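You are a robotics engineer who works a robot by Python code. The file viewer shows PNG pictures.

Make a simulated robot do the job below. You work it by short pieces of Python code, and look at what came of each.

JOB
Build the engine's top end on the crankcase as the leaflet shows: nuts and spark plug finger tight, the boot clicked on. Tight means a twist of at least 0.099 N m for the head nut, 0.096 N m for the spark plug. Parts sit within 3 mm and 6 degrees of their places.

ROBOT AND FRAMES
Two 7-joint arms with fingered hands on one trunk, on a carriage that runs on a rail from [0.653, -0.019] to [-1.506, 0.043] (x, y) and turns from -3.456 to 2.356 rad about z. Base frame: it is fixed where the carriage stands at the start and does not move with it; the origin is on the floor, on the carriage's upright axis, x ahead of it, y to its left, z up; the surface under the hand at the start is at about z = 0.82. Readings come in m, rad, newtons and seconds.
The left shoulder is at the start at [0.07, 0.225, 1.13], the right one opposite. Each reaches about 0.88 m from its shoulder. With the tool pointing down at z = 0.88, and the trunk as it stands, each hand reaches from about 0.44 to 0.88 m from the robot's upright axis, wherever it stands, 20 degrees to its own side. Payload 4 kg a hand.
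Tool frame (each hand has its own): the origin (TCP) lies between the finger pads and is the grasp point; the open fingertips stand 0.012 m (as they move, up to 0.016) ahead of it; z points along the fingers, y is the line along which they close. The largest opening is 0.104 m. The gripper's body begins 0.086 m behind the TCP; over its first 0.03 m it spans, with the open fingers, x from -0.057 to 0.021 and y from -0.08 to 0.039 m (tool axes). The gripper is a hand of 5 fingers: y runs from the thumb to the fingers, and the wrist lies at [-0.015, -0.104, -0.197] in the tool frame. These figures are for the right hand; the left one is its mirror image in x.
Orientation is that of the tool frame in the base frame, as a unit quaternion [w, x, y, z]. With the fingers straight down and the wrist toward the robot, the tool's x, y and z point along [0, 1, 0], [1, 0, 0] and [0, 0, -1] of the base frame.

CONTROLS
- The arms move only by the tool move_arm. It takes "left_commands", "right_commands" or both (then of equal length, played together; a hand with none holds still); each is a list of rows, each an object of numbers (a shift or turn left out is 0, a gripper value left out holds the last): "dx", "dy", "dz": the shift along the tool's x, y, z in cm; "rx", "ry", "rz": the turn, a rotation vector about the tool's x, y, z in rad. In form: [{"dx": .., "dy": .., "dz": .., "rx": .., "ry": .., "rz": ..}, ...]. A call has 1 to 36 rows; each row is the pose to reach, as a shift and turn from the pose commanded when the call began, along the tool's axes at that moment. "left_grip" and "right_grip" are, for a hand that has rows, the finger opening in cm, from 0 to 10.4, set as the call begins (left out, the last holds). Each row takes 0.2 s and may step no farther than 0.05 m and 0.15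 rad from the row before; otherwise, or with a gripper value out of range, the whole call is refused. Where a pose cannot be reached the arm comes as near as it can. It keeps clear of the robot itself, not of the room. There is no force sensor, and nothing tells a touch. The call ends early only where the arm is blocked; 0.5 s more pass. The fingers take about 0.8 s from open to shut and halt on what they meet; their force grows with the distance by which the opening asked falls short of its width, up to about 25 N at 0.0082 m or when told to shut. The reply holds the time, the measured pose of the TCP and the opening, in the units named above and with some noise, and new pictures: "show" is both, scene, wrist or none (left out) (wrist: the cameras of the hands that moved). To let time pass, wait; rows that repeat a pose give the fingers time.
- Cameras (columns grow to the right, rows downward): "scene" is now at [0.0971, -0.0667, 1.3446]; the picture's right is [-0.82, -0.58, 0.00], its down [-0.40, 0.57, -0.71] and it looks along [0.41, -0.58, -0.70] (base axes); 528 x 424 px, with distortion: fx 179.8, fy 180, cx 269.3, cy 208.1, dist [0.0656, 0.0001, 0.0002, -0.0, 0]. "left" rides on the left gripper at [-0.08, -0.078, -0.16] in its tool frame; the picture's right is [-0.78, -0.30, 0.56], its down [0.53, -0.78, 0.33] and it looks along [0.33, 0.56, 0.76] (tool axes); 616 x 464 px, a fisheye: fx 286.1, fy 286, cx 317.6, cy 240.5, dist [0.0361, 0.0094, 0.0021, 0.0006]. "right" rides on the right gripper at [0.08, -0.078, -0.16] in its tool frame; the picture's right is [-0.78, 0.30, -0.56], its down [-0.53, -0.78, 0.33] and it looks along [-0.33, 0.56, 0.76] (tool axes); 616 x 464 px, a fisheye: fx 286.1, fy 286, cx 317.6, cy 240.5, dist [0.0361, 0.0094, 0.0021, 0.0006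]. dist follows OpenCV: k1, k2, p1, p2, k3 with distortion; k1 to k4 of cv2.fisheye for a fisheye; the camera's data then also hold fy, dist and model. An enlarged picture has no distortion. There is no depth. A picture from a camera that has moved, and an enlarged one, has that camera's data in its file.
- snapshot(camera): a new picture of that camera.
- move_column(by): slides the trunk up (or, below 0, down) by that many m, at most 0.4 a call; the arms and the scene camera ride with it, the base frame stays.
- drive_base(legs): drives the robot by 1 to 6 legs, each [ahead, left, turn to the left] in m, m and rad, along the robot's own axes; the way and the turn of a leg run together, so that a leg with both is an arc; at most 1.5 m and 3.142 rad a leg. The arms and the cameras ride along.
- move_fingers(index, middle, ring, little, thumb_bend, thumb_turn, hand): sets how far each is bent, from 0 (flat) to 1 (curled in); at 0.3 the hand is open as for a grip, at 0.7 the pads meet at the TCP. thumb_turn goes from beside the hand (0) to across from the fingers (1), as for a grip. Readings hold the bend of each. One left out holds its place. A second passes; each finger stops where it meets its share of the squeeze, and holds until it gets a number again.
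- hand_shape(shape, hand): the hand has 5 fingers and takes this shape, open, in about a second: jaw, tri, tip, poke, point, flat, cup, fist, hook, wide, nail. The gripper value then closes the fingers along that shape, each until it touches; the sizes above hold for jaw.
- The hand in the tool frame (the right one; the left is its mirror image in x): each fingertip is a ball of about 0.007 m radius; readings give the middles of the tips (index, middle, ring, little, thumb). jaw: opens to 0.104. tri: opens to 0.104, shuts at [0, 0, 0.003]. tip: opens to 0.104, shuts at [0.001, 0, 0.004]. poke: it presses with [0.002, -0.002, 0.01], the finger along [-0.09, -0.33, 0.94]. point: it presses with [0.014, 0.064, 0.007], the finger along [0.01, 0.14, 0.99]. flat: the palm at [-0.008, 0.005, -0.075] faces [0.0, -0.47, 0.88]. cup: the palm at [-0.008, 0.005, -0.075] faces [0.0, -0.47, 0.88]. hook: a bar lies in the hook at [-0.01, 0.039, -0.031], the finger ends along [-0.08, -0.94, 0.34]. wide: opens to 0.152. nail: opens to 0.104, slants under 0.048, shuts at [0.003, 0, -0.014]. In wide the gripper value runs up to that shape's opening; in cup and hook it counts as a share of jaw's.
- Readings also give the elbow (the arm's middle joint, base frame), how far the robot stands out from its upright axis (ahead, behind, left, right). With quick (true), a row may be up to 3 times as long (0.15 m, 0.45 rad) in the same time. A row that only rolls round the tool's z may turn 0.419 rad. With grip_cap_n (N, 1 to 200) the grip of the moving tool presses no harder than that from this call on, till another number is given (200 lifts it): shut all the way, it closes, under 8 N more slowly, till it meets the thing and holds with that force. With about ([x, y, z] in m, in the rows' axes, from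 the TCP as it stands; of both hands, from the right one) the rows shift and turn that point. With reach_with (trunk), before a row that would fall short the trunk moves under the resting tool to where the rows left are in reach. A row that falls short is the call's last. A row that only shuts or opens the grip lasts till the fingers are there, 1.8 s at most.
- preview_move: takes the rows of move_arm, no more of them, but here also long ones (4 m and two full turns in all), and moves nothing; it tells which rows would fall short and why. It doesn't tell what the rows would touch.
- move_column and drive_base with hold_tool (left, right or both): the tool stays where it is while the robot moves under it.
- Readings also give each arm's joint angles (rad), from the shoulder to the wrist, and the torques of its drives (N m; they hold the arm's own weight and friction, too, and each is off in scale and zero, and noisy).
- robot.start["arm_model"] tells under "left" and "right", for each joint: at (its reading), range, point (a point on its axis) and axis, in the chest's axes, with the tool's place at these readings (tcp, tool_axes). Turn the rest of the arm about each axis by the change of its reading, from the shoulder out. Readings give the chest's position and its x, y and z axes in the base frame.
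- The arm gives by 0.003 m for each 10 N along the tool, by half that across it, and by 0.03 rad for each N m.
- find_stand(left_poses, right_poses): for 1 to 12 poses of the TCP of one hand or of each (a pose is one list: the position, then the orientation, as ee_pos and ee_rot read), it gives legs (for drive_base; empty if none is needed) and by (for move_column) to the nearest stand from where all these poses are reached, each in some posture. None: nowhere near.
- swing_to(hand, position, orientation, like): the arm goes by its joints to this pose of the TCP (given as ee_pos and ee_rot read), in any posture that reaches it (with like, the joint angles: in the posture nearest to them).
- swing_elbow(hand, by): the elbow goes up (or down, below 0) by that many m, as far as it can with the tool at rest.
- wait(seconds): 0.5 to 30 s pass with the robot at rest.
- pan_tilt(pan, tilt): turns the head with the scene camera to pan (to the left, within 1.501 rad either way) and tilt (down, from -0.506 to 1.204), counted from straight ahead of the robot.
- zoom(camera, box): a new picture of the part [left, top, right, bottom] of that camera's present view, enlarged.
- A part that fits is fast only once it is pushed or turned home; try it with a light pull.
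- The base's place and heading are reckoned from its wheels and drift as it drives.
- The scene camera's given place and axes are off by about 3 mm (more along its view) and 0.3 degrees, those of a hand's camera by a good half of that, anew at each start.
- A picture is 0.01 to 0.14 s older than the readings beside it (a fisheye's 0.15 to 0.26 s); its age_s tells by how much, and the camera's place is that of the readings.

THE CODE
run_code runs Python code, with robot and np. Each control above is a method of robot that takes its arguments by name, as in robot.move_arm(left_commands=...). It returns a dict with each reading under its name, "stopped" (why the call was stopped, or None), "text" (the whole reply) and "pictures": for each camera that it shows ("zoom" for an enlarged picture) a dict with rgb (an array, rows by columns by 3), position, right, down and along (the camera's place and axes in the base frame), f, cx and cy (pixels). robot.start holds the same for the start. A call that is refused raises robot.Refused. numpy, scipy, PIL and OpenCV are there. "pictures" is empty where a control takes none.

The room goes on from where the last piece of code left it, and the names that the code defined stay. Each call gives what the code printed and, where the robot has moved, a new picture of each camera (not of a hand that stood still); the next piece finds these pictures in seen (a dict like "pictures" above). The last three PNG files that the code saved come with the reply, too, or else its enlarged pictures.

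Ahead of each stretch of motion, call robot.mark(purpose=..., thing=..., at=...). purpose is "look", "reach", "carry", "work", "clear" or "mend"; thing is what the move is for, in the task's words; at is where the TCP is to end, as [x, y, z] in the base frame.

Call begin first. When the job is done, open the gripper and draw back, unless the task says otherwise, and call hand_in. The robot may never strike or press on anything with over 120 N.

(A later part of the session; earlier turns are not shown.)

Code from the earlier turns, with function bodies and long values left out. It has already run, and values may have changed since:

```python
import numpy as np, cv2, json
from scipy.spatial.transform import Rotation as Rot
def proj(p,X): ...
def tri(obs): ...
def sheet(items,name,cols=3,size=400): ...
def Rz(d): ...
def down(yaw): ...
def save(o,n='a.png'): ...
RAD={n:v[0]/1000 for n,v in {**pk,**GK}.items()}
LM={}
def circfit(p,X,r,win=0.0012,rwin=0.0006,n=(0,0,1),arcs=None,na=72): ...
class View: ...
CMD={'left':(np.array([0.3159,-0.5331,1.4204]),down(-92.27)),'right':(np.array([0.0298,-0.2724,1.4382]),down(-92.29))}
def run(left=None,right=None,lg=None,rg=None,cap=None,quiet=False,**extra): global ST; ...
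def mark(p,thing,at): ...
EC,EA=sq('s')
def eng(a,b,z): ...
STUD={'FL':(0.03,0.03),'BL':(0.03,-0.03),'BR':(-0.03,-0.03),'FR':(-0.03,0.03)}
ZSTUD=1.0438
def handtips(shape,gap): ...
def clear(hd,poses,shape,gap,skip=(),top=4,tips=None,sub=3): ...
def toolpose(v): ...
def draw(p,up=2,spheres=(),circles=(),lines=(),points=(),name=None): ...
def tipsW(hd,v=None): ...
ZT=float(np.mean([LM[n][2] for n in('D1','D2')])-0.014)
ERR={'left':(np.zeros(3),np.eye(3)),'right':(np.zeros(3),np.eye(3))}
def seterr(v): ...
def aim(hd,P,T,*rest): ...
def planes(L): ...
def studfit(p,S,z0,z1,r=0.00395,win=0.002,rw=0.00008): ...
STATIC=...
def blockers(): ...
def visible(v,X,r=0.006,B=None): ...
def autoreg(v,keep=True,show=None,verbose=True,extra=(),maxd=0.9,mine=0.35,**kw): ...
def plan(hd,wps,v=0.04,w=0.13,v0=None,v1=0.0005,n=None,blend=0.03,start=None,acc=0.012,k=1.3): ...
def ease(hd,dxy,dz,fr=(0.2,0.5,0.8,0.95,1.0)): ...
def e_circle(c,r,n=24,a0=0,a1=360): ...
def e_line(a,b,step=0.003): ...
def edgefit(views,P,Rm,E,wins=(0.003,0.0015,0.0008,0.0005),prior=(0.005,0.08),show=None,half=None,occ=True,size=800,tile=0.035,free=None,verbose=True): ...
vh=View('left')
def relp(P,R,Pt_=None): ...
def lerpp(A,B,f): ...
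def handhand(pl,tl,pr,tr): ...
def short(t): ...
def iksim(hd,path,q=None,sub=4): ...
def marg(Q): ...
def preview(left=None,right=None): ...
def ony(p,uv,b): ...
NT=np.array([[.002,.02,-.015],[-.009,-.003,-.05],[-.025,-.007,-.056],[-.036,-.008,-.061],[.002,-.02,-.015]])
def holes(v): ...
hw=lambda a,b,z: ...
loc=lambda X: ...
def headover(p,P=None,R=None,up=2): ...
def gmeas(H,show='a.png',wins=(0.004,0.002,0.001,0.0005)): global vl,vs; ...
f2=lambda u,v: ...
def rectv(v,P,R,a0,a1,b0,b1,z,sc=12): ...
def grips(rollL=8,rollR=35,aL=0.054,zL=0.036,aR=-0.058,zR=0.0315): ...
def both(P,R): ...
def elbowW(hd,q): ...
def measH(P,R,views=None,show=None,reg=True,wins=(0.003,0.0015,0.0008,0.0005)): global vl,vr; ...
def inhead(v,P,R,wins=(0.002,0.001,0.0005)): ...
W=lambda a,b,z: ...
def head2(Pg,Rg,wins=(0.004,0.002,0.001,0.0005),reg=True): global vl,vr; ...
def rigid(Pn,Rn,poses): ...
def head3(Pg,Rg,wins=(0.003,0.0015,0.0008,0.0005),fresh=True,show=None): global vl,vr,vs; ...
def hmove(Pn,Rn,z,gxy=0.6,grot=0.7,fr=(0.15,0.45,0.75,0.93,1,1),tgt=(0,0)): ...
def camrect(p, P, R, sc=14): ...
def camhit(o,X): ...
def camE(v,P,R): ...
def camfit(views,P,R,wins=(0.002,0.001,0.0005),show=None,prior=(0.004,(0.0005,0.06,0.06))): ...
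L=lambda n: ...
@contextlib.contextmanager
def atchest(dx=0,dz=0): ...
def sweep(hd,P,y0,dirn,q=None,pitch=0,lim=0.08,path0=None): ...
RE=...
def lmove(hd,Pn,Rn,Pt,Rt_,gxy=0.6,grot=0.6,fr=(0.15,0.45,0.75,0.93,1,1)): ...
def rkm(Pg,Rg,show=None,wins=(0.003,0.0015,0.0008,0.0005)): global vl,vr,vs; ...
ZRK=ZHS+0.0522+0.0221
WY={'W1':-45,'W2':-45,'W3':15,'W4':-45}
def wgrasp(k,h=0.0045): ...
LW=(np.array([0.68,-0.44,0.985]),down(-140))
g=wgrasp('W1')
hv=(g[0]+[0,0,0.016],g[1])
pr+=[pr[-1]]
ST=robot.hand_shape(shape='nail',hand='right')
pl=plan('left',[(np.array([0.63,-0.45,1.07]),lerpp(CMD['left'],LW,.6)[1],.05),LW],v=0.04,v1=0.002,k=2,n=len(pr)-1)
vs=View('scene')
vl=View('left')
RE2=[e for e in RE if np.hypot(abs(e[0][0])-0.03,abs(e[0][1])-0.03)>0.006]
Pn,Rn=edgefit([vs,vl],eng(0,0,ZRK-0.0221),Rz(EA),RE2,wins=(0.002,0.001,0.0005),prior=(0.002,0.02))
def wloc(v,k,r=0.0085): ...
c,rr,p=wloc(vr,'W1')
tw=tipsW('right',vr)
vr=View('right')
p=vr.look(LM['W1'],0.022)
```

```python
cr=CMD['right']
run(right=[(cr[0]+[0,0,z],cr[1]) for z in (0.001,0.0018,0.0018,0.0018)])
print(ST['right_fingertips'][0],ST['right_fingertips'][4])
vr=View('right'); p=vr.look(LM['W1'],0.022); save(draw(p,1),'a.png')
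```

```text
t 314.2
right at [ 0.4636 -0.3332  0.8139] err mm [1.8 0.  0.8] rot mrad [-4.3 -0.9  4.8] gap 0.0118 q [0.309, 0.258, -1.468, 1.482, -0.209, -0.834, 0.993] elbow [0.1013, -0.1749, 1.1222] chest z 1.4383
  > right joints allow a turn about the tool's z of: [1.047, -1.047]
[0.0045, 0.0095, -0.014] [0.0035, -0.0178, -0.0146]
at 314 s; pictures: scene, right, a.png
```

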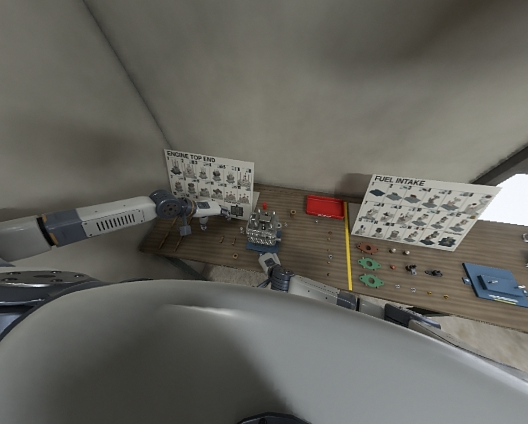

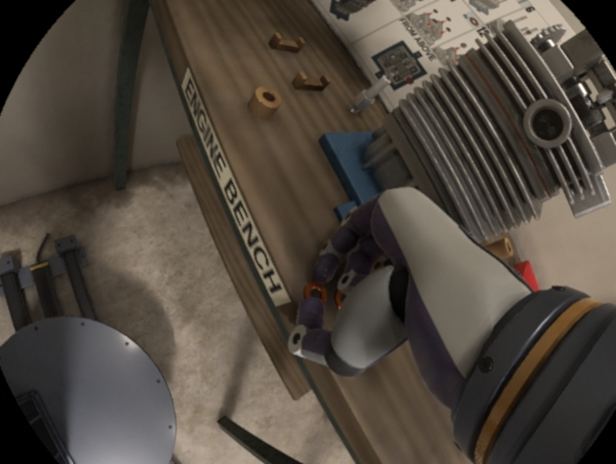

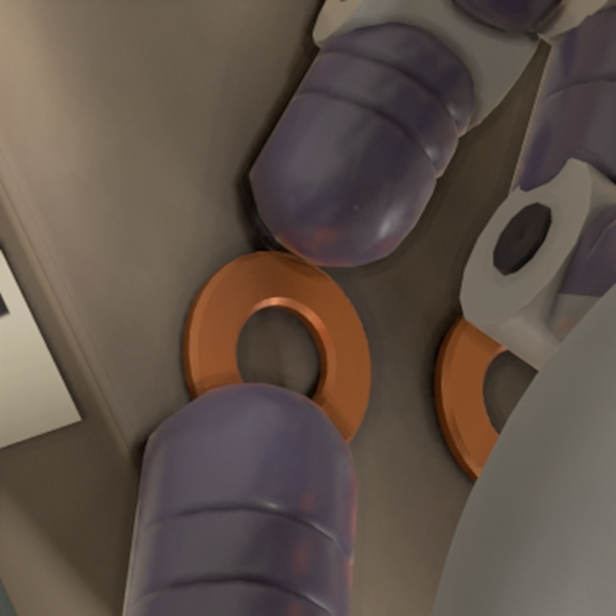

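```python
cr=CMD['right']; mark('carry','copper washer',eng(*STUD['FL'],ZSTUD))
run(right=[(cr[0]+[0,0,z],cr[1]) for z in (0.002,0.007,0.015,0.022,0.025)])
print(ST['right_fingertips'][0],ST['right_fingertips'][4])
vr=View('right'); vl=View('left'); tw=tipsW('right',vr); m=(tw[0]+tw[4])/2
sheet([draw(vr.look(m-[0,0,0.006],0.022),1),draw(vl.look(m-[0,0,0.006],0.025),1)],'a.png',2,700)
```

```text
t 315.6
right at [ 0.4629 -0.3323  0.8361] err mm [ 1.1  0.9 -2. ] rot mrad [-3.   1.6  4.8] gap 0.0106 q [0.319, 0.279, -1.459, 1.569, -0.178, -0.901, 0.962] elbow [0.0947, -0.1759, 1.1252] chest z 1.4383
  > right joints allow a turn about the tool's z of: [1.222, -1.047]
[0.0041, 0.0092, -0.013] [0.0023, -0.018, -0.0138]
at 316 s; pictures: scene, right, a.png
```

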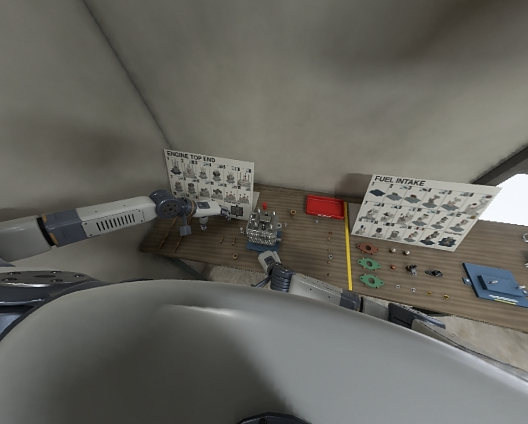

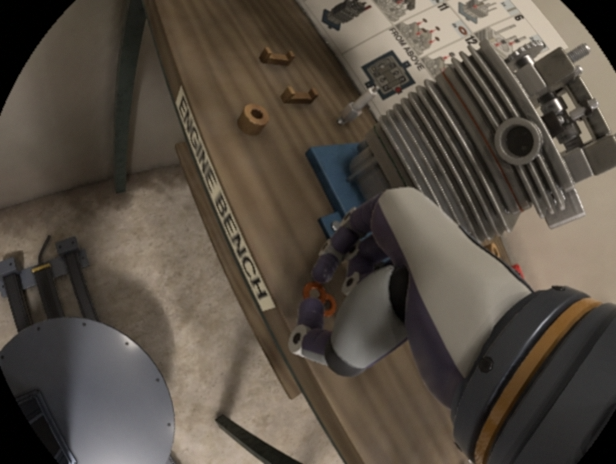

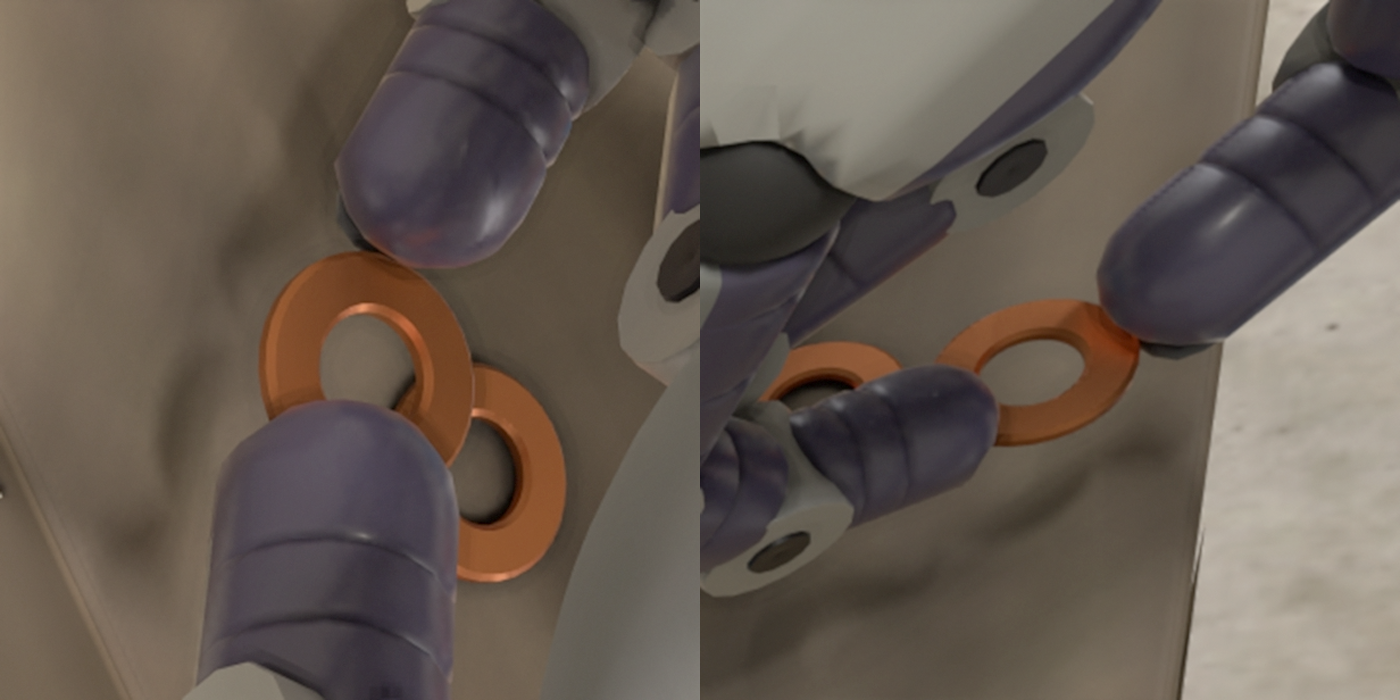

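```python
STATIC.remove('W1')
WE=e_circle((0,0,0),0.0043,20)+e_circle((0,0,-0.0003),0.0085,28)
def inhand(hd,C0,rin=0.0043):
    v=View(hd); P,T=toolpose(v); X=P+T@np.array(C0); p=v.look(X,0.02); c,r,q=circfit(p,X,rin,win=0.003,rwin=0.0003); ct=T.T@(c-P); print('in tool',np.round(ct*1000,2),'r',round(r*1000,2)); return ct,v,p,c,r
tp=np.array(ST['right_fingertips']); CT,v,p,c,r=inhand('right',(tp[0]+tp[4])/2+[0,0,0.0062]); save(draw(p,1,circles=[(c,r),(c,0.0085)]),'a.png')
def carryto(hd,k,yaw,CT,hov,via=None,z0=0.0,T=None):
    P,T0=CMD[hd]; Tn=down(yaw) if T is None else T; tg=aim(hd,eng(*STUD[k],ZSTUD+hov)-Tn@CT,Tn)
    via=np.array([P[0],P[1],1.075]) if via is None else np.array(via)
    p=plan(hd,[(via,lerpp((P,T0),tg,.7)[1],.06),(tg[0]+[0,0,0.012]+(via-tg[0])*[.12,.12,0],tg[1],.012),tg],v=0.04,v0=0.005,acc=0.01); return p+[p[-1]]
ERR['right']=(np.array([0.0003,-0.0002,-0.0015]),Rot.from_rotvec([-0.003,0.001,0.003]).as_matrix())
pr=carryto('right','FL',-25,CT,0.008,via=[0.465,-0.335,1.07])
Q,wv=iksim('right',pr); print(len(pr),wv,marg(Q),np.round(Q[-1],2),clear('right',pr,'nail',.02,tips=NT),handhand(CMD['left'],handtips('tri',.08),pr[-1],NT)); print(short(preview(right=pr)))
```

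```text
in tool [ 0.77 -5.04 -7.19] r 3.99
14 0.0 [1.49 0.62 1.09 0.39 2.14 0.75 2.06] [ 0.86  0.22 -1.38  1.73  0.73 -1.05  0.27] [(13.7, 'studFL', 'thumb'), (18.2, 'head', 'palm'), (19.1, 'cylinder', 'palm'), (23.8, 'headport', 'palm')] (np.float64(68.4), 'f0', 'f0')
every row is in reach
at 316 s; pictures: scene, a.png
```

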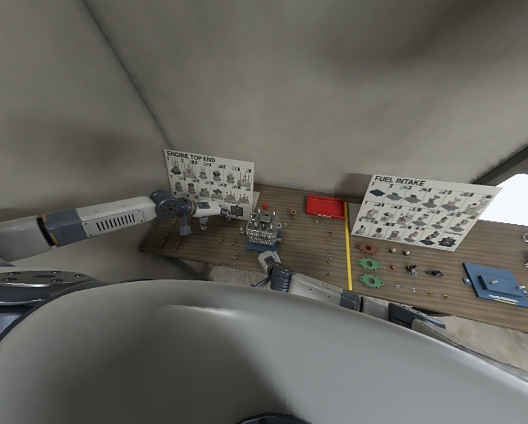

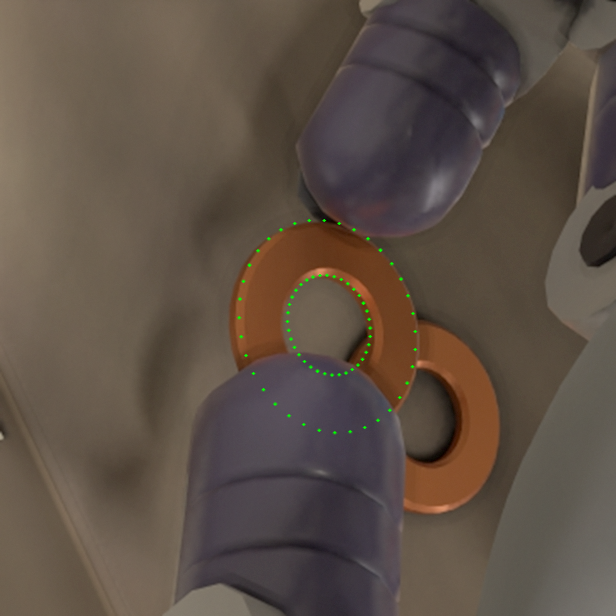

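```python
run(right=pr)
def ringoff(hd,k,CT,rin=0.0041,ro=0.0085,other=None,zr=(0.011,0.003),win=0.003,S=None,pic=True):
    global vh,vo
    vh=View(hd); vo=View(other or ('left' if hd=='right' else 'right'))
    P,T=toolpose(vh); C0=P+T@np.array(CT); S=eng(*STUD[k],ZSTUD) if S is None else S; Ls=[];Lc=[];ims=[];obs=[];obS=[]
    for v in (vh,vo):
        p=v.look((S+C0)/2-[0,0,0.004],0.022)
        o,r,ex=studfit(p,S,ZSTUD-zr[0],ZSTUD-zr[1],r=0.0038,win=0.004,rw=0.0003); Sv=S+o*ex
        st,rs,q=circfit(p,Sv,0.003,win=0.0025,rwin=0.0002)
        c,rc,q=circfit(p,C0+o*ex,rin,win=win,rwin=0.0003)
        Lc.append(((c-Sv)@ex,ex)); obs.append((p,proj(p,c))); obS.append((p,proj(p,st)))
        print('  ',v.cam,'stud',round(o*1000,2),'r',round(r*1000,2),'top lat',round((st-Sv)@ex*1000,2),'ring r',round(rc*1000,2),'lat',round(Lc[-1][0]*1000,2))
        ims.append(draw(p,1,circles=[(c,rc),(c,ro),(st,rs,None,(0,255,255))],lines=[(Sv+s*r*ex-[0,0,zr[0]],Sv+s*r*ex-[0,0,zr[1]]) for s in(-1,1)]))
    d=planes(Lc); dz=(tri(obs)[0]-tri(obS)[0])[2]; print('OFFSET',np.round(d*1000,2),'over stud',round(dz*1000,2),'tri',np.round((tri(obs)[0]-tri(obS)[0])*1000,2))
    if pic: sheet(ims,'a.png',2,700)
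    return np.r_[d,dz]
off=ringoff('right','FL',CT)
```

```text
t 318.6
right at [ 0.5212 -0.4371  1.0436] err mm [ 1.4 -0.4 -2.9] rot mrad [ 0.8 -1.3  0.2] gap 0.0106 q [0.864, 0.215, -1.389, 1.728, 0.723, -1.045, 0.281] elbow [0.1097, -0.3293, 1.222] chest z 1.4381
  > right joints allow a turn about the tool's z of: [1.396, -2.094]
   right stud -3.66 r 3.5 top lat -0.29 ring r 4.2 lat -2.22
   left stud 0.62 r 3.98 top lat -0.01 ring r 3.88 lat 0.53
OFFSET [1.8  1.69] over stud 8.02 tri [1.78 0.91 8.02]
at 319 s; pictures: scene, right, a.png
```

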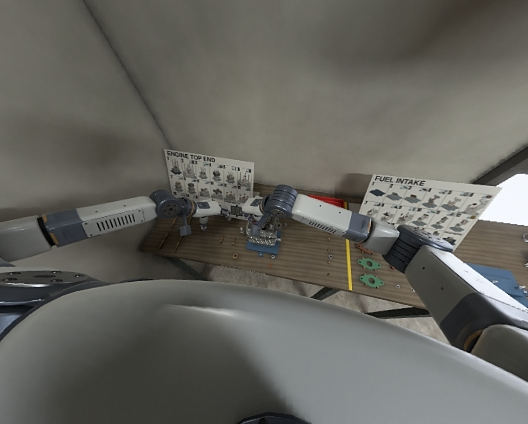

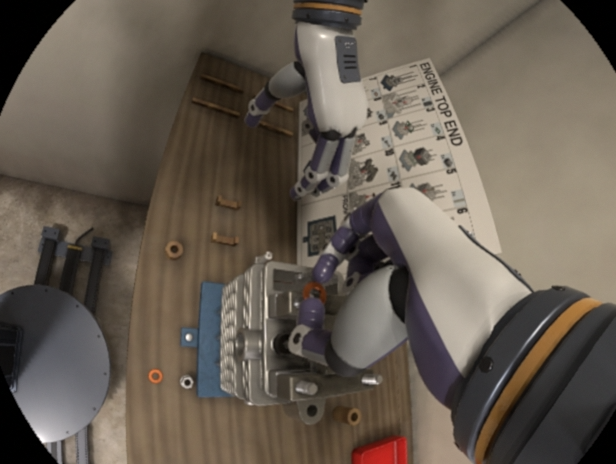

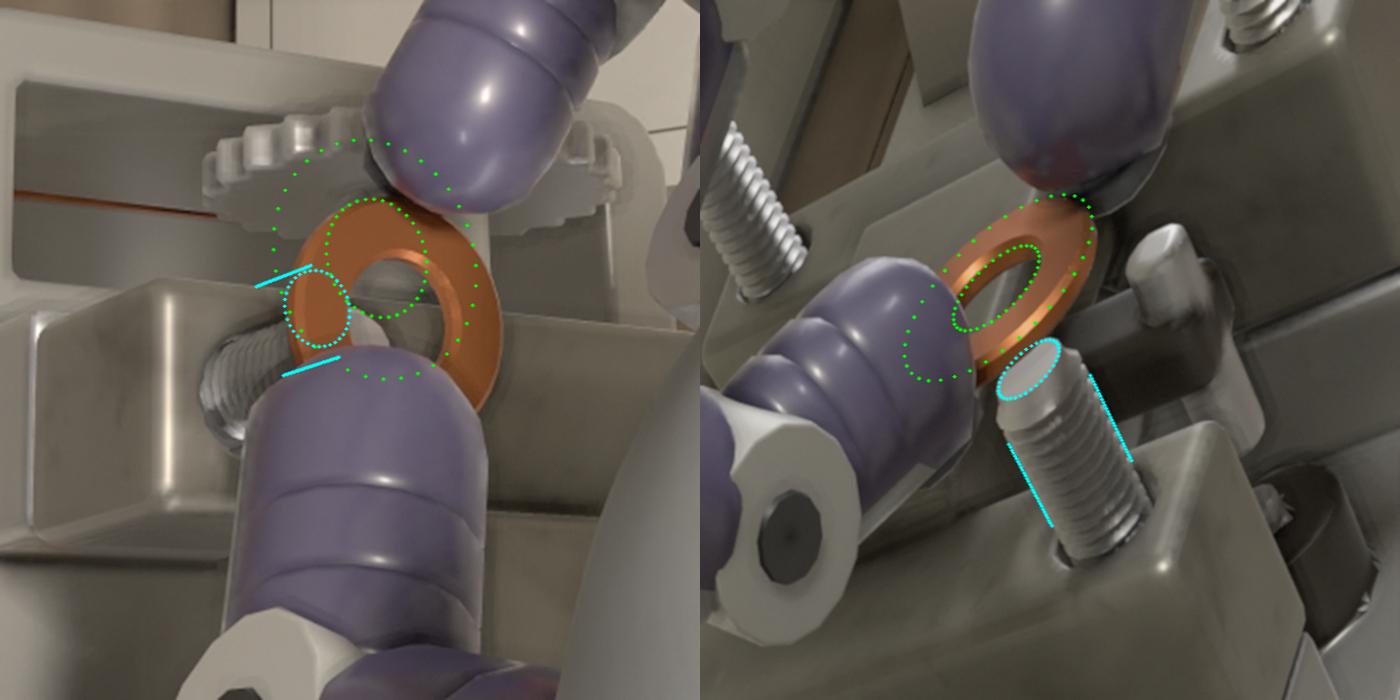

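```python
FREE={k:ZSTUD-0.012 for k in STUD}   # lowest bare height of each stud
def regw(v,skip=(),show=None,wins=(0.0015,0.0008,0.0004)):
    old=list(STATIC); STATIC[:]=[n for n in old if n not in('sFL','sBL','sBR','sFR')]
    try: autoreg(v,keep=False,win=.004,mine=.3,verbose=False)
    except Exception as e: pass
    B=blockers(); names=[n for n in STATIC if (v.o-LM[n])[2]/np.linalg.norm(v.o-LM[n])>.3 and np.linalg.norm(v.o-LM[n])<0.9 and v.sees(LM[n]) and visible(v,LM[n],RAD[n],B)]; STATIC[:]=old
    E=[]
    for n in names: E+=e_circle(LM[n],RAD[n],10)
    for k in STUD:
        if k in skip: continue
        S=eng(*STUD[k],ZSTUD); d=S-v.o; ex=np.array([d[1],-d[0],0]); ex/=np.linalg.norm(ex); E+=e_circle(S,0.003,14)
        if FREE[k]<ZSTUD-0.005:
            for s in(-1,1): E+=e_line(S+s*0.0039*ex-[0,0,0.003],np.r_[(S+s*0.0039*ex)[:2],FREE[k]],0.001)
    o0=v.o.copy(); P_,R_=edgefitv([v],np.zeros(3),np.eye(3),lambda *a:E,wins=wins,prior=(0.0015,0.002),verbose=False,tile=0.02)
    v.o=R_.T@(v.o-P_); v.R=R_.T@v.R; S=eng(0,0,ZSTUD); print('  ',v.cam,'regw',names,'shift at studs',np.round((P_+R_@S-S)*1000,2))
    if show:
        ims=[]
        for k in STUD:
            S=eng(*STUD[k],ZSTUD); d=S-v.o; ex=np.array([d[1],-d[0],0]); ex/=np.linalg.norm(ex)
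            if v.sees(S): ims.append(draw(v.look(S-[0,0,0.004],0.012),1,circles=[(S,0.003)],lines=[(S+s*0.0039*ex-[0,0,0.003],S+s*0.0039*ex-[0,0,0.012]) for s in(-1,1)]))
        sheet(ims,show,4,400)
def ringoff(hd,k,CT,rin=0.0041,ro=0.0085,other=None,win=0.002,S=None,pic=True,show=False):
    global vh,vo
    vh=View(hd); vo=View(other or ('left' if hd=='right' else 'right')); regw(vh,skip=(k,),show='b.png' if show else None); regw(vo,show='c.png' if show else None)
    P,T=seterr(vh); C0=P+T@np.array(CT); S=eng(*STUD[k],ZSTUD) if S is None else S; ims=[];obs=[]
    for v in (vh,vo):
        p=v.look((S+C0)/2-[0,0,0.002],0.02); c,rc,q=circfit(p,C0,rin,win=0.0012 if v is vh else win,rwin=0.0003); obs.append((p,proj(p,c)))
        ims.append(draw(p,1,circles=[(c,rc),(c,ro),(S,0.003,None,(0,255,255))]))
    C,e=tri(obs); ct=T.T@(C-P); print('OFFSET',np.round((C-S)*1000,2),'miss',e[0],'in tool',np.round(ct*1000,2))
    if pic: sheet(ims,'a.png',2,700)
    return C-S,ct
off,ct=ringoff('right','FL',CT,show=True)
```

```text
right regw ['W2', 'scF', 'hold', 'N1'] shift at studs [ 0.03 -0.05  0.54]
   left regw ['W2', 'scF', 'hold', 'N1', 'N4'] shift at studs [-0.27 -0.34  0.1 ]
right true [ 0.5216 -0.4357  1.0448] err mm [ 1.78  0.96 -1.7 ] rot [1.5 0.1 0.5]
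OFFSET [1.15 1.11 7.3 ] miss 0.06 in tool [ 0.6  -5.33 -6.68]
at 319 s; pictures: b.png, c.png, a.png
```

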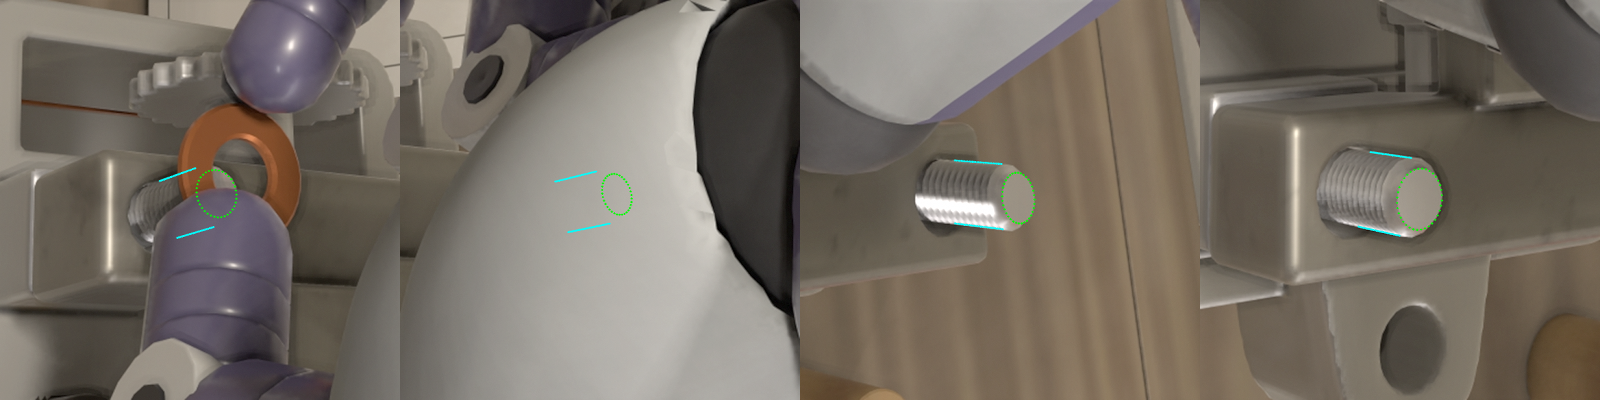

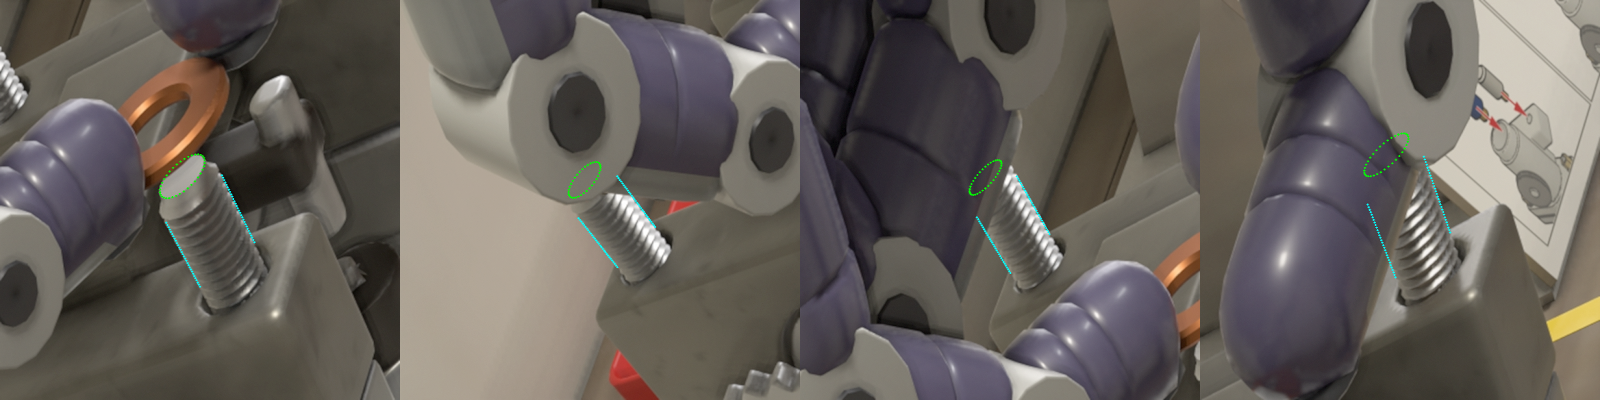

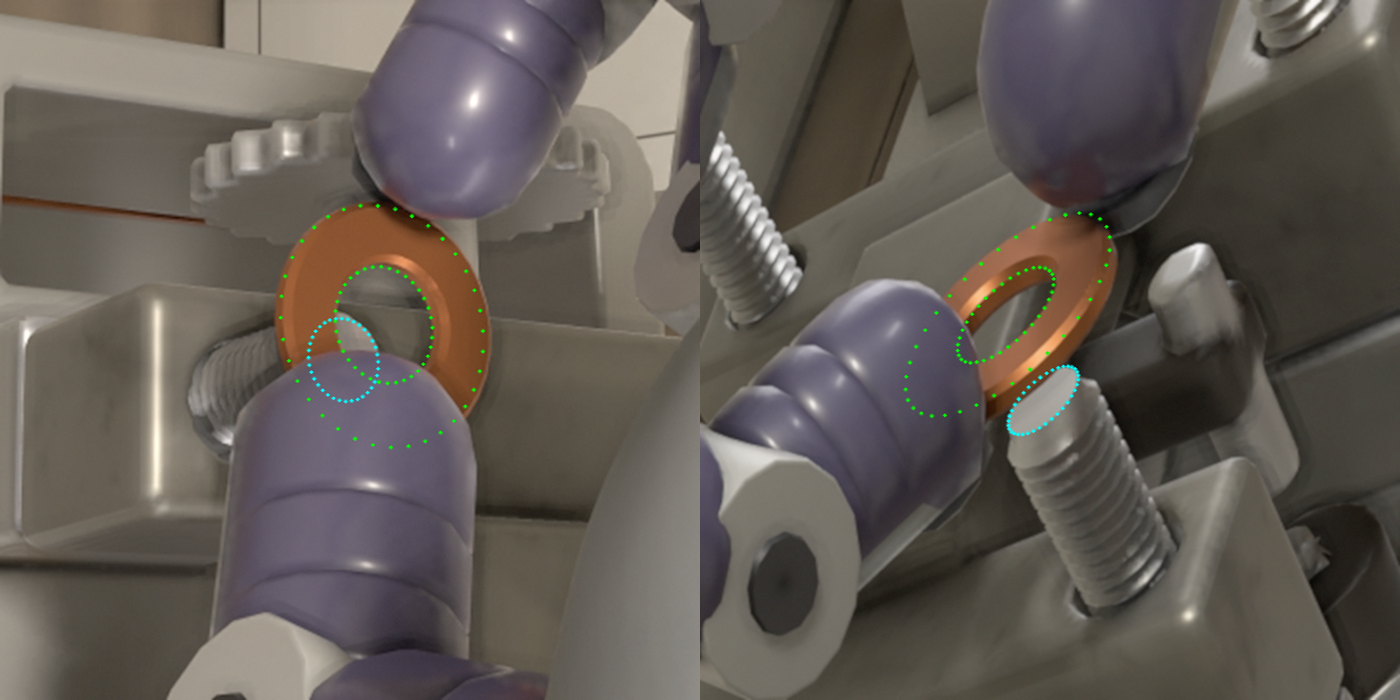

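```python
CT=ct
run(right=ease('right',-off*0.5,-(off[2]-0.003),fr=(0.25,0.65,0.92,1,1)))
off,ct=ringoff('right','FL',CT)
```

```text
t 319.7
right at [ 0.5206 -0.4362  1.0402] err mm [ 1.4  1.1 -2. ] rot mrad [ 0.8 -1.3  0.2] gap 0.0106 q [0.857, 0.215, -1.393, 1.723, 0.717, -1.037, 0.279] elbow [0.1114, -0.3263, 1.2227] chest z 1.4381
  > right joints allow a turn about the tool's z of: [1.396, -2.094]
   right regw ['W2', 'scF', 'hold', 'N1'] shift at studs [0.18 0.46 0.85]
   left regw ['W2', 'scF', 'hold', 'N1', 'N4'] shift at studs [-0.02 -0.28 -0.55]
right true [ 0.5217 -0.4356  1.0405] err mm [ 2.46  1.62 -1.73] rot [ 0.5 -1.   0.4]
OFFSET [1.2  1.24 3.74] miss 0.41 in tool [ 0.6  -5.38 -7.46]
at 320 s; pictures: scene, right, a.png
```

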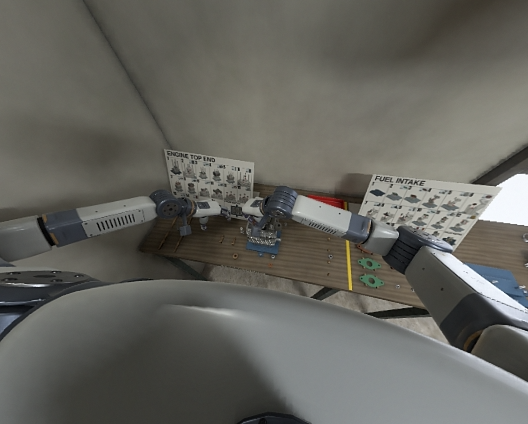

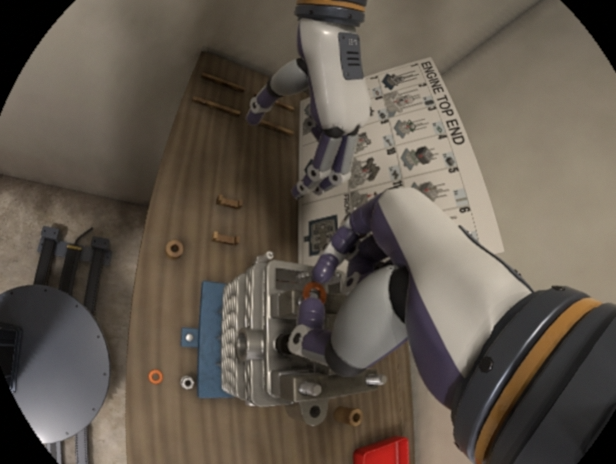

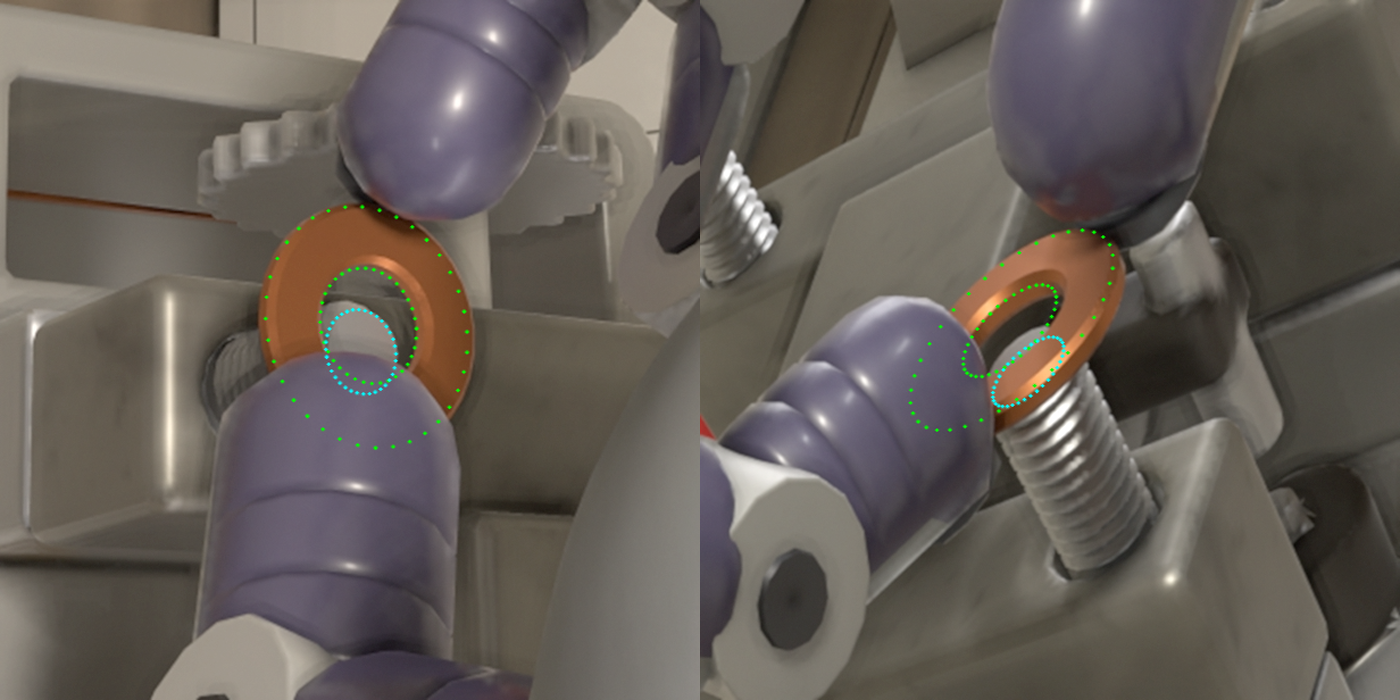

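```python
run(right=ease('right',[-0.0005,-0.0008],-0.0008,fr=(0.5,1,1)))
off,ct=ringoff('right','FL',CT)
```

```text
t 320.5
right at [ 0.5195 -0.439   1.0401] err mm [ 0.8 -0.9 -1.3] rot mrad [ 0.8 -1.3  0.2] gap 0.0106 q [0.857, 0.22, -1.393, 1.721, 0.721, -1.031, 0.274] elbow [0.1079, -0.3261, 1.2217] chest z 1.4381
  > right joints allow a turn about the tool's z of: [1.396, -2.094]
   right regw ['W2', 'scF', 'hold', 'N1'] shift at studs [-0.02  0.45  0.64]
   left regw ['W2', 'scF', 'hold', 'N1', 'N4'] shift at studs [-0.06 -0.31  0.2 ]
right true [ 0.5208 -0.4367  1.0405] err mm [ 2.06  1.38 -0.91] rot [-0.1 -0.8 -0.2]
OFFSET [0.28 0.16 2.99] miss 0.11 in tool [ 0.54 -5.38 -6.69]
at 320 s; pictures: scene, a.png
```

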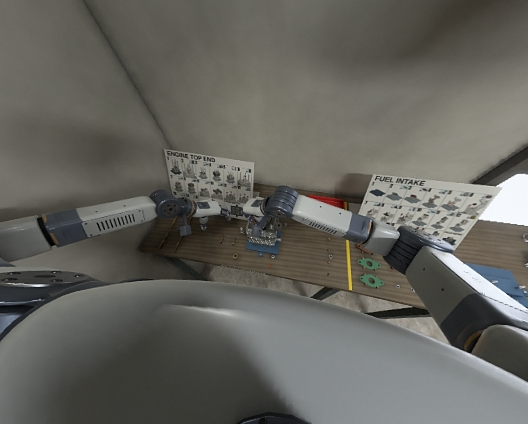

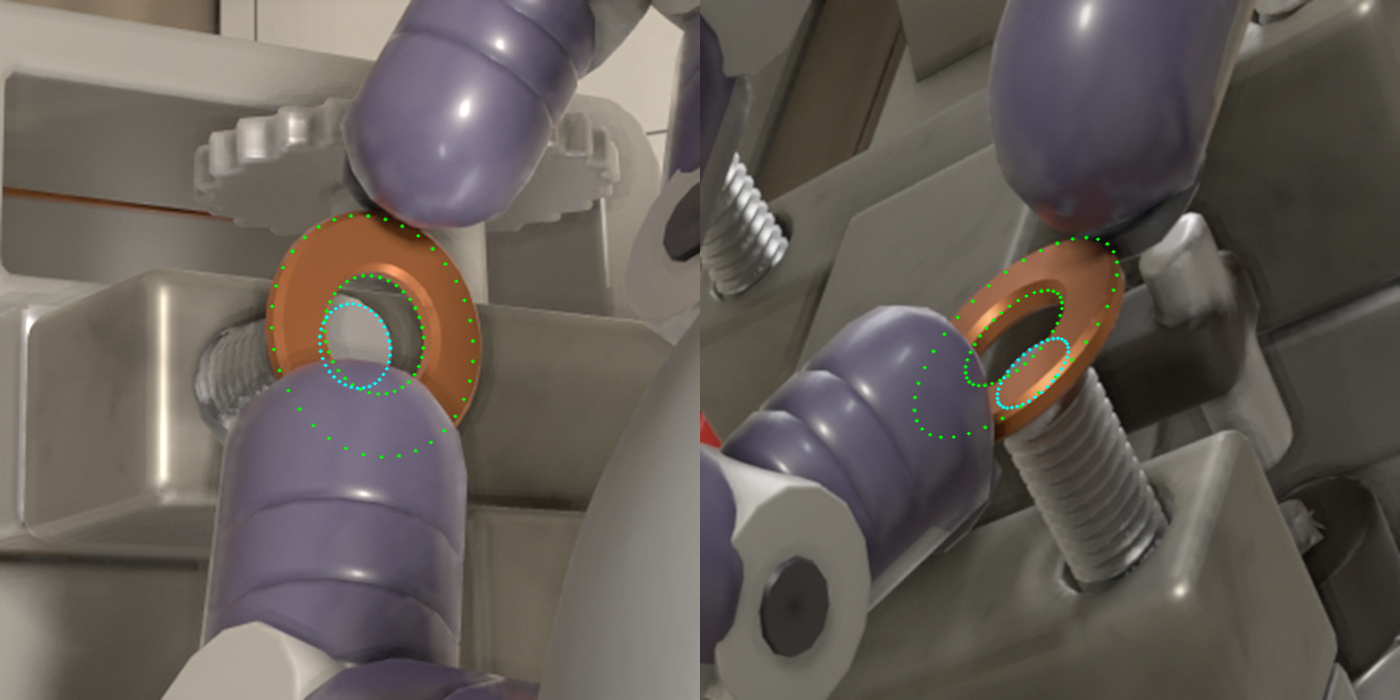

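```python
run(right=ease('right',[0,0],-0.012,fr=(0.15,0.35,0.6,0.85,1)))
vr=View('right'); vl=View('left'); S=eng(*STUD['FL'],ZSTUD-0.007)
sheet([draw(v.look(S,0.02),1) for v in (vr,vl)],'a.png',2,600)
```

```text
t 321.7
right at [ 0.5192 -0.4382  1.0278] err mm [ 0.5 -0.1 -1.6] rot mrad [ 0.8 -1.3  0.2] gap 0.0106 q [0.84, 0.218, -1.401, 1.7, 0.709, -1.011, 0.265] elbow [0.1083, -0.3214, 1.2168] chest z 1.4381
  > right joints allow a turn about the tool's z of: [1.396, -2.094]
at 322 s; pictures: scene, right, a.png
```

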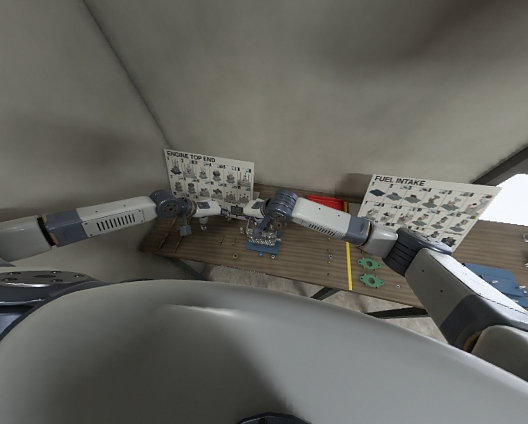

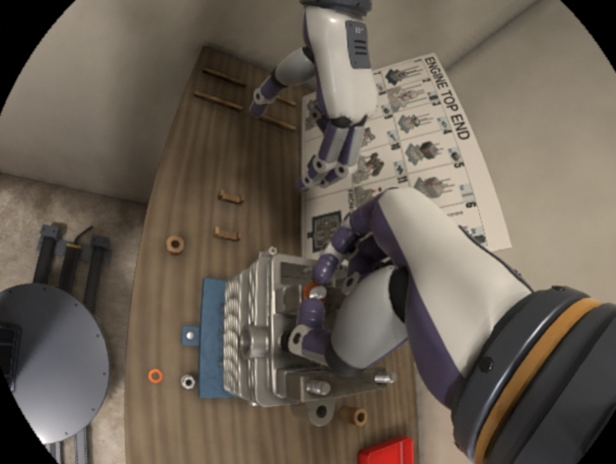

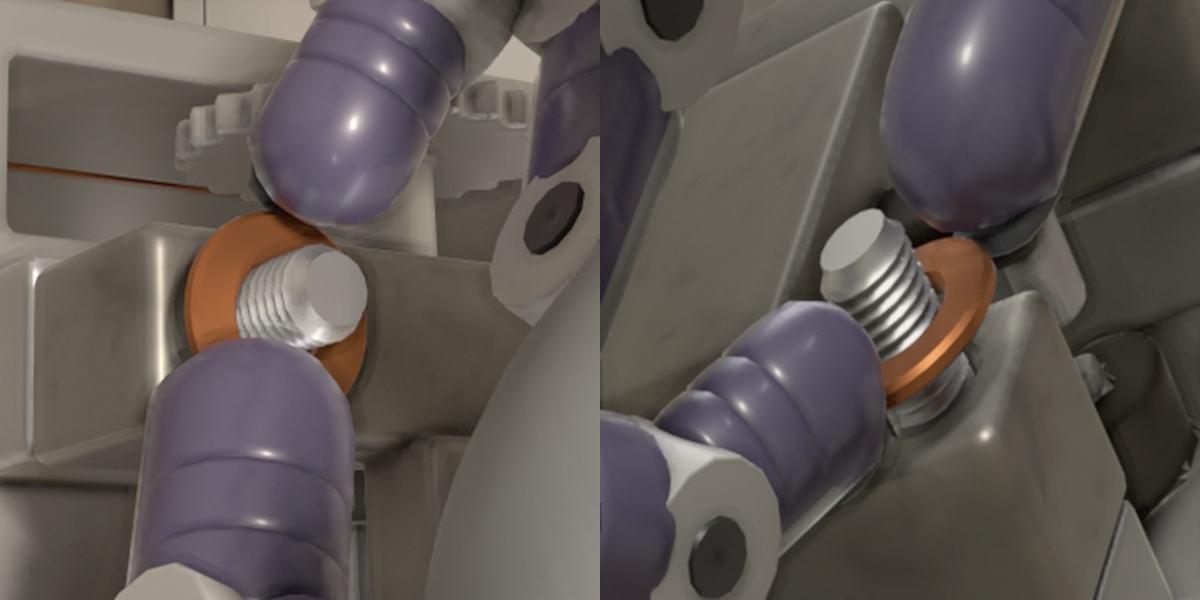

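```python
def leave_to(hd,wps,rg,rise=0.03,v=0.04):
    P,T=CMD[hd]; p=[(P,T),(P+[0,0,0.001],T)]+plan(hd,[(P+[0,0,rise],T,0.015)]+wps,v=v,v0=0.004,start=(P+[0,0,0.001],T)); return p+[p[-1]]
NC=np.array([0.003,0,-0.015]); WY['W2']=-64
ERR['right']=(np.array([0.0008,0.0,-0.002]),Rot.from_rotvec([-0.003,0.001,0.003]).as_matrix())
g=wgrasp('W2',0.008); hv=aim('right',g[0]+[0,0,0.012],g[1])
pr=leave_to('right',[(np.array([0.465,-0.315,1.05]),g[1],0.05),(hv[0]+[0.002,0.016,0.03],hv[1],0.02),hv],2.6)
Q,wv=iksim('right',pr); print(len(pr),wv,marg(Q),np.round(Q[-1],2),clear('right',pr,'nail',.02,tips=NT)); t=short(preview(right=pr)); print(t)
def whover(k):
    global vr,vl
    vr=View('right'); autoreg(vr,keep=False,win=.005,mine=.3); seterr(vr)
    c,rr,p=wloc(vr,k); d=vr.o-c; d[2]=0; c=c-d/np.linalg.norm(d)*0.0004; tw=tipsW('right',vr); m=(tw[0]+tw[4])/2-c
    print('washer',np.round((c-LM[k])*1000,2),round(rr*1000,2),'mid-washer',np.round(m*1000,2),'tips over bench',np.round((tw[[0,4],2]-ZT)*1000,1)); save(draw(p,1,circles=[(c,rr)]),'a.png'); return m
if t.startswith('every'):
    mark('clear','copper washer',pr[4][0]); 
    run(right=pr[:2],rg=2.6,cap=200,quiet=True)
    mark('reach','copper washer',g[0]); run(right=pr[2:]); FREE['FL']=ZRK+0.003
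    m=whover('W2'); save(draw(View('left').look(eng(*STUD['FL'],ZRK+0.004),0.02),1),'b.png')
```

```text
19 0.0 [1.55 0.62 1.02 0.37 2.14 0.46 1.79] [ 0.4   0.29 -1.55  1.54 -0.2  -0.96  1.21] [(4.7, 'studFL', 'thumb'), (9.0, 'railL', 'thumb'), (9.5, 'adjust', 'thumb'), (11.7, 'sprocket', 'f0')]
every row is in reach
t 326.6
right at [ 0.4438 -0.3506  0.8227] err mm [ 0.7 -1.  -3.4] rot mrad [ 1.8 -2.   3.3] gap 0.0255 q [0.394, 0.288, -1.548, 1.524, -0.206, -0.948, 1.216] elbow [0.0936, -0.1975, 1.1336] chest z 1.4381
  > right joints allow a turn about the tool's z of: [1.222, -1.222]
right reg [-0.67  0.84  0.27  0.19 -0.28 -0.4 ] {'scF': 0.29, 'hold': 0.07}
right true [ 0.4433 -0.349   0.8242] err mm [ 0.22  0.68 -1.87] rot [ 1.8 -0.7  2.9]
washer [ 0.22 -0.6   0.  ] 8.76 mid-washer [-1.7   1.51 17.28] tips over bench [18.6 20. ]
at 327 s; pictures: scene, right, a.png, b.png
```

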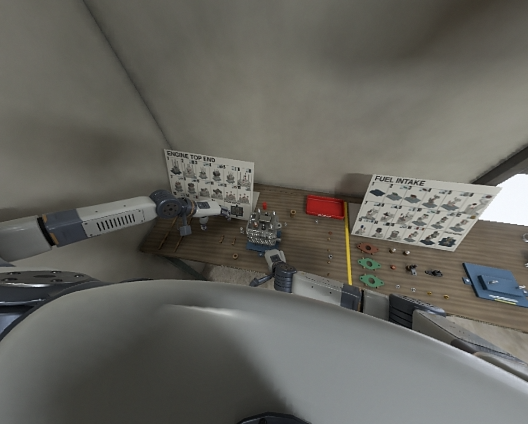

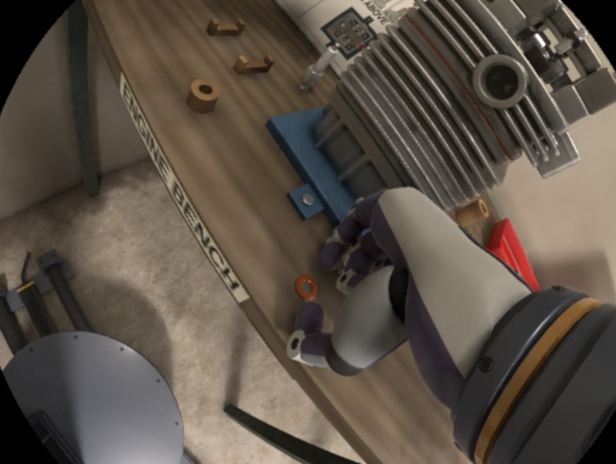

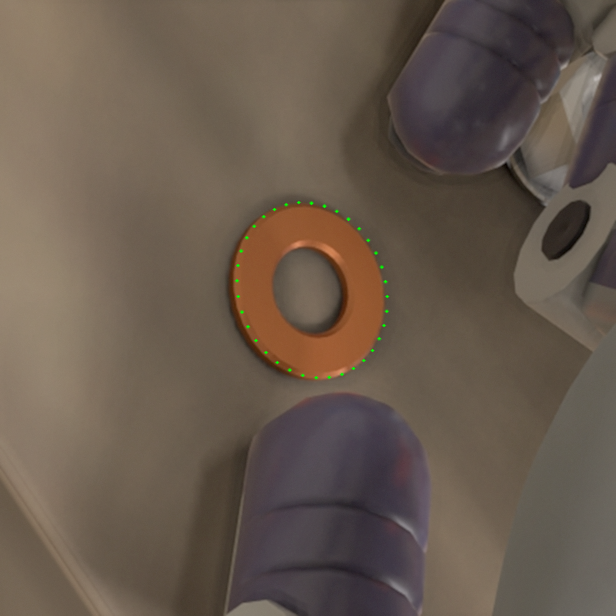

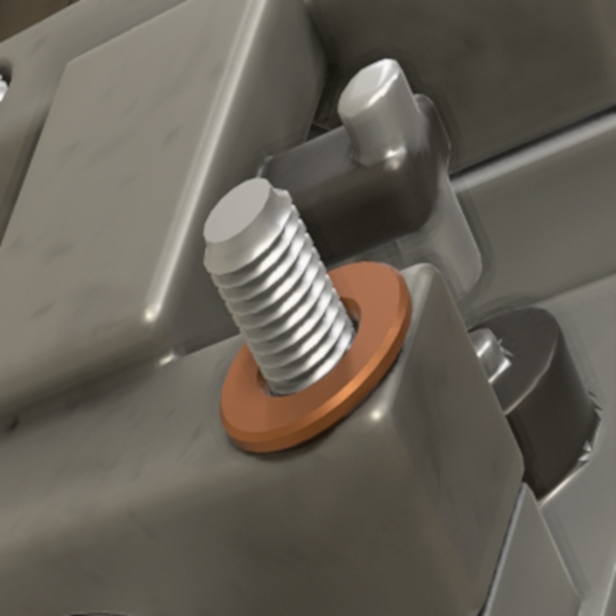

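```python
def wpick(k,m,dz,gain=0.6):
    T=CMD['right'][1]; mt=T.T@m; d=-T@np.array([mt[0]+0.0005,mt[1],0])*gain
    run(right=ease('right',d,dz,fr=(0.25,0.6,0.88,1.0)))
    run(right=[CMD['right']],rg=0,cap=5,quiet=True); tp=np.array(ST['right_fingertips']); print('t',ST['t'],'closed',tp[0],tp[4],tp[0,1]-tp[4,1],ST['right_ee_pos'])
    return tp[0,1]-tp[4,1]
def wlift(k,stud):
    cr=CMD['right']; mark('carry','copper washer',eng(*STUD[stud],ZSTUD))
    run(right=[(cr[0]+[0,0,z],cr[1]) for z in (0.0008,0.003,0.008,0.016,0.022,0.024)]); STATIC.remove(k)
    tp=np.array(ST['right_fingertips']); print(tp[0],tp[4]); CT,v,p,c,r=inhand('right',(tp[0]+tp[4])/2+[-0.0015,0,0.0067],0.0041); save(draw(p,1,circles=[(c,r),(c,0.0085)]),'a.png'); return CT
gp=wpick('W2',m,-0.0108)
save(draw(View('right').look(LM['W2'],0.022),1),'a.png')
```

```text
t 327.5
right at [ 0.4439 -0.3505  0.8143] err mm [ 0.1  0.2 -1. ] rot mrad [-0.2 -2.5  3.3] gap 0.0255 q [0.387, 0.274, -1.546, 1.485, -0.22, -0.923, 1.223] elbow [0.0972, -0.1978, 1.1301] chest z 1.4381
  > right joints allow a turn about the tool's z of: [1.222, -1.222]
t 329.1 closed [ 0.0029  0.0105 -0.0134] [ 0.0026 -0.0146 -0.0152] 0.0251 [0.444, -0.3503, 0.8146]
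at 329 s; pictures: scene, right, a.png
```

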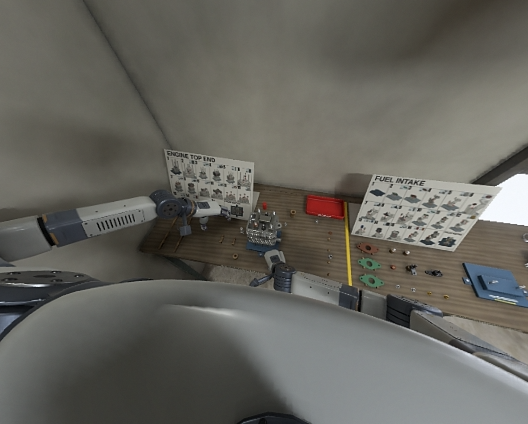

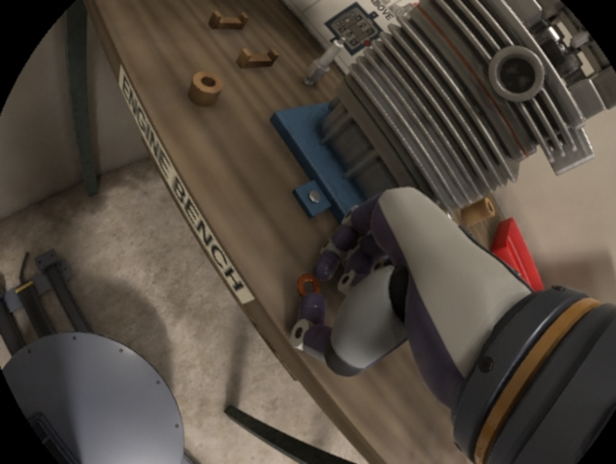

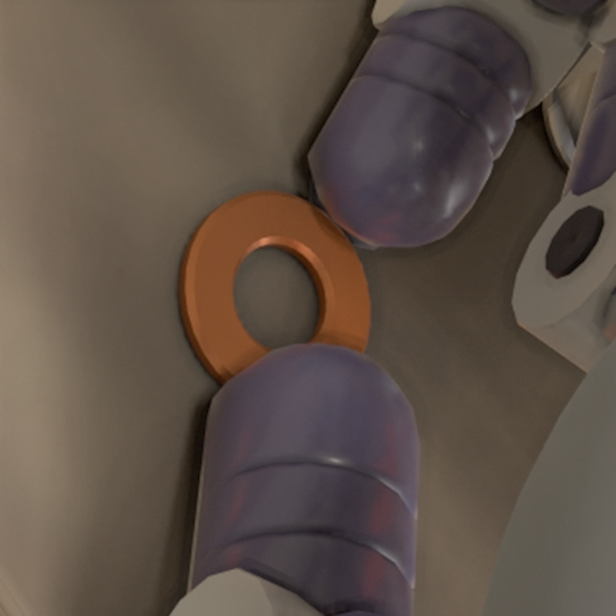

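```python
vr=View('right'); autoreg(vr,keep=False,win=.005,mine=.3); P,T=toolpose(vr)
def wtool(v,X):
    P,T=toolpose(v); X=np.r_[X[:2],ZT+0.001]; p=v.look(X,0.022); c,r,q=circfit(p,X,0.0041,win=0.004,rwin=0.0002); ct=T.T@(c-P); print('washer in tool',np.round(ct*1000,2),'r',round(r*1000,2)); save(draw(p,1,circles=[(c,r),(c,0.0085)]),'a.png'); return ct,c
ct,c=wtool(vr,LM['W2']+T@[0.003,0,0])
```

```text
right reg [ 0.62 -0.21 -1.04  0.17 -0.3  -0.26] {'scF': 0.25, 'hold': 0.06}
washer in tool [ 5.73 -1.9  -5.17] r 4.32
at 329 s; pictures: a.png
```

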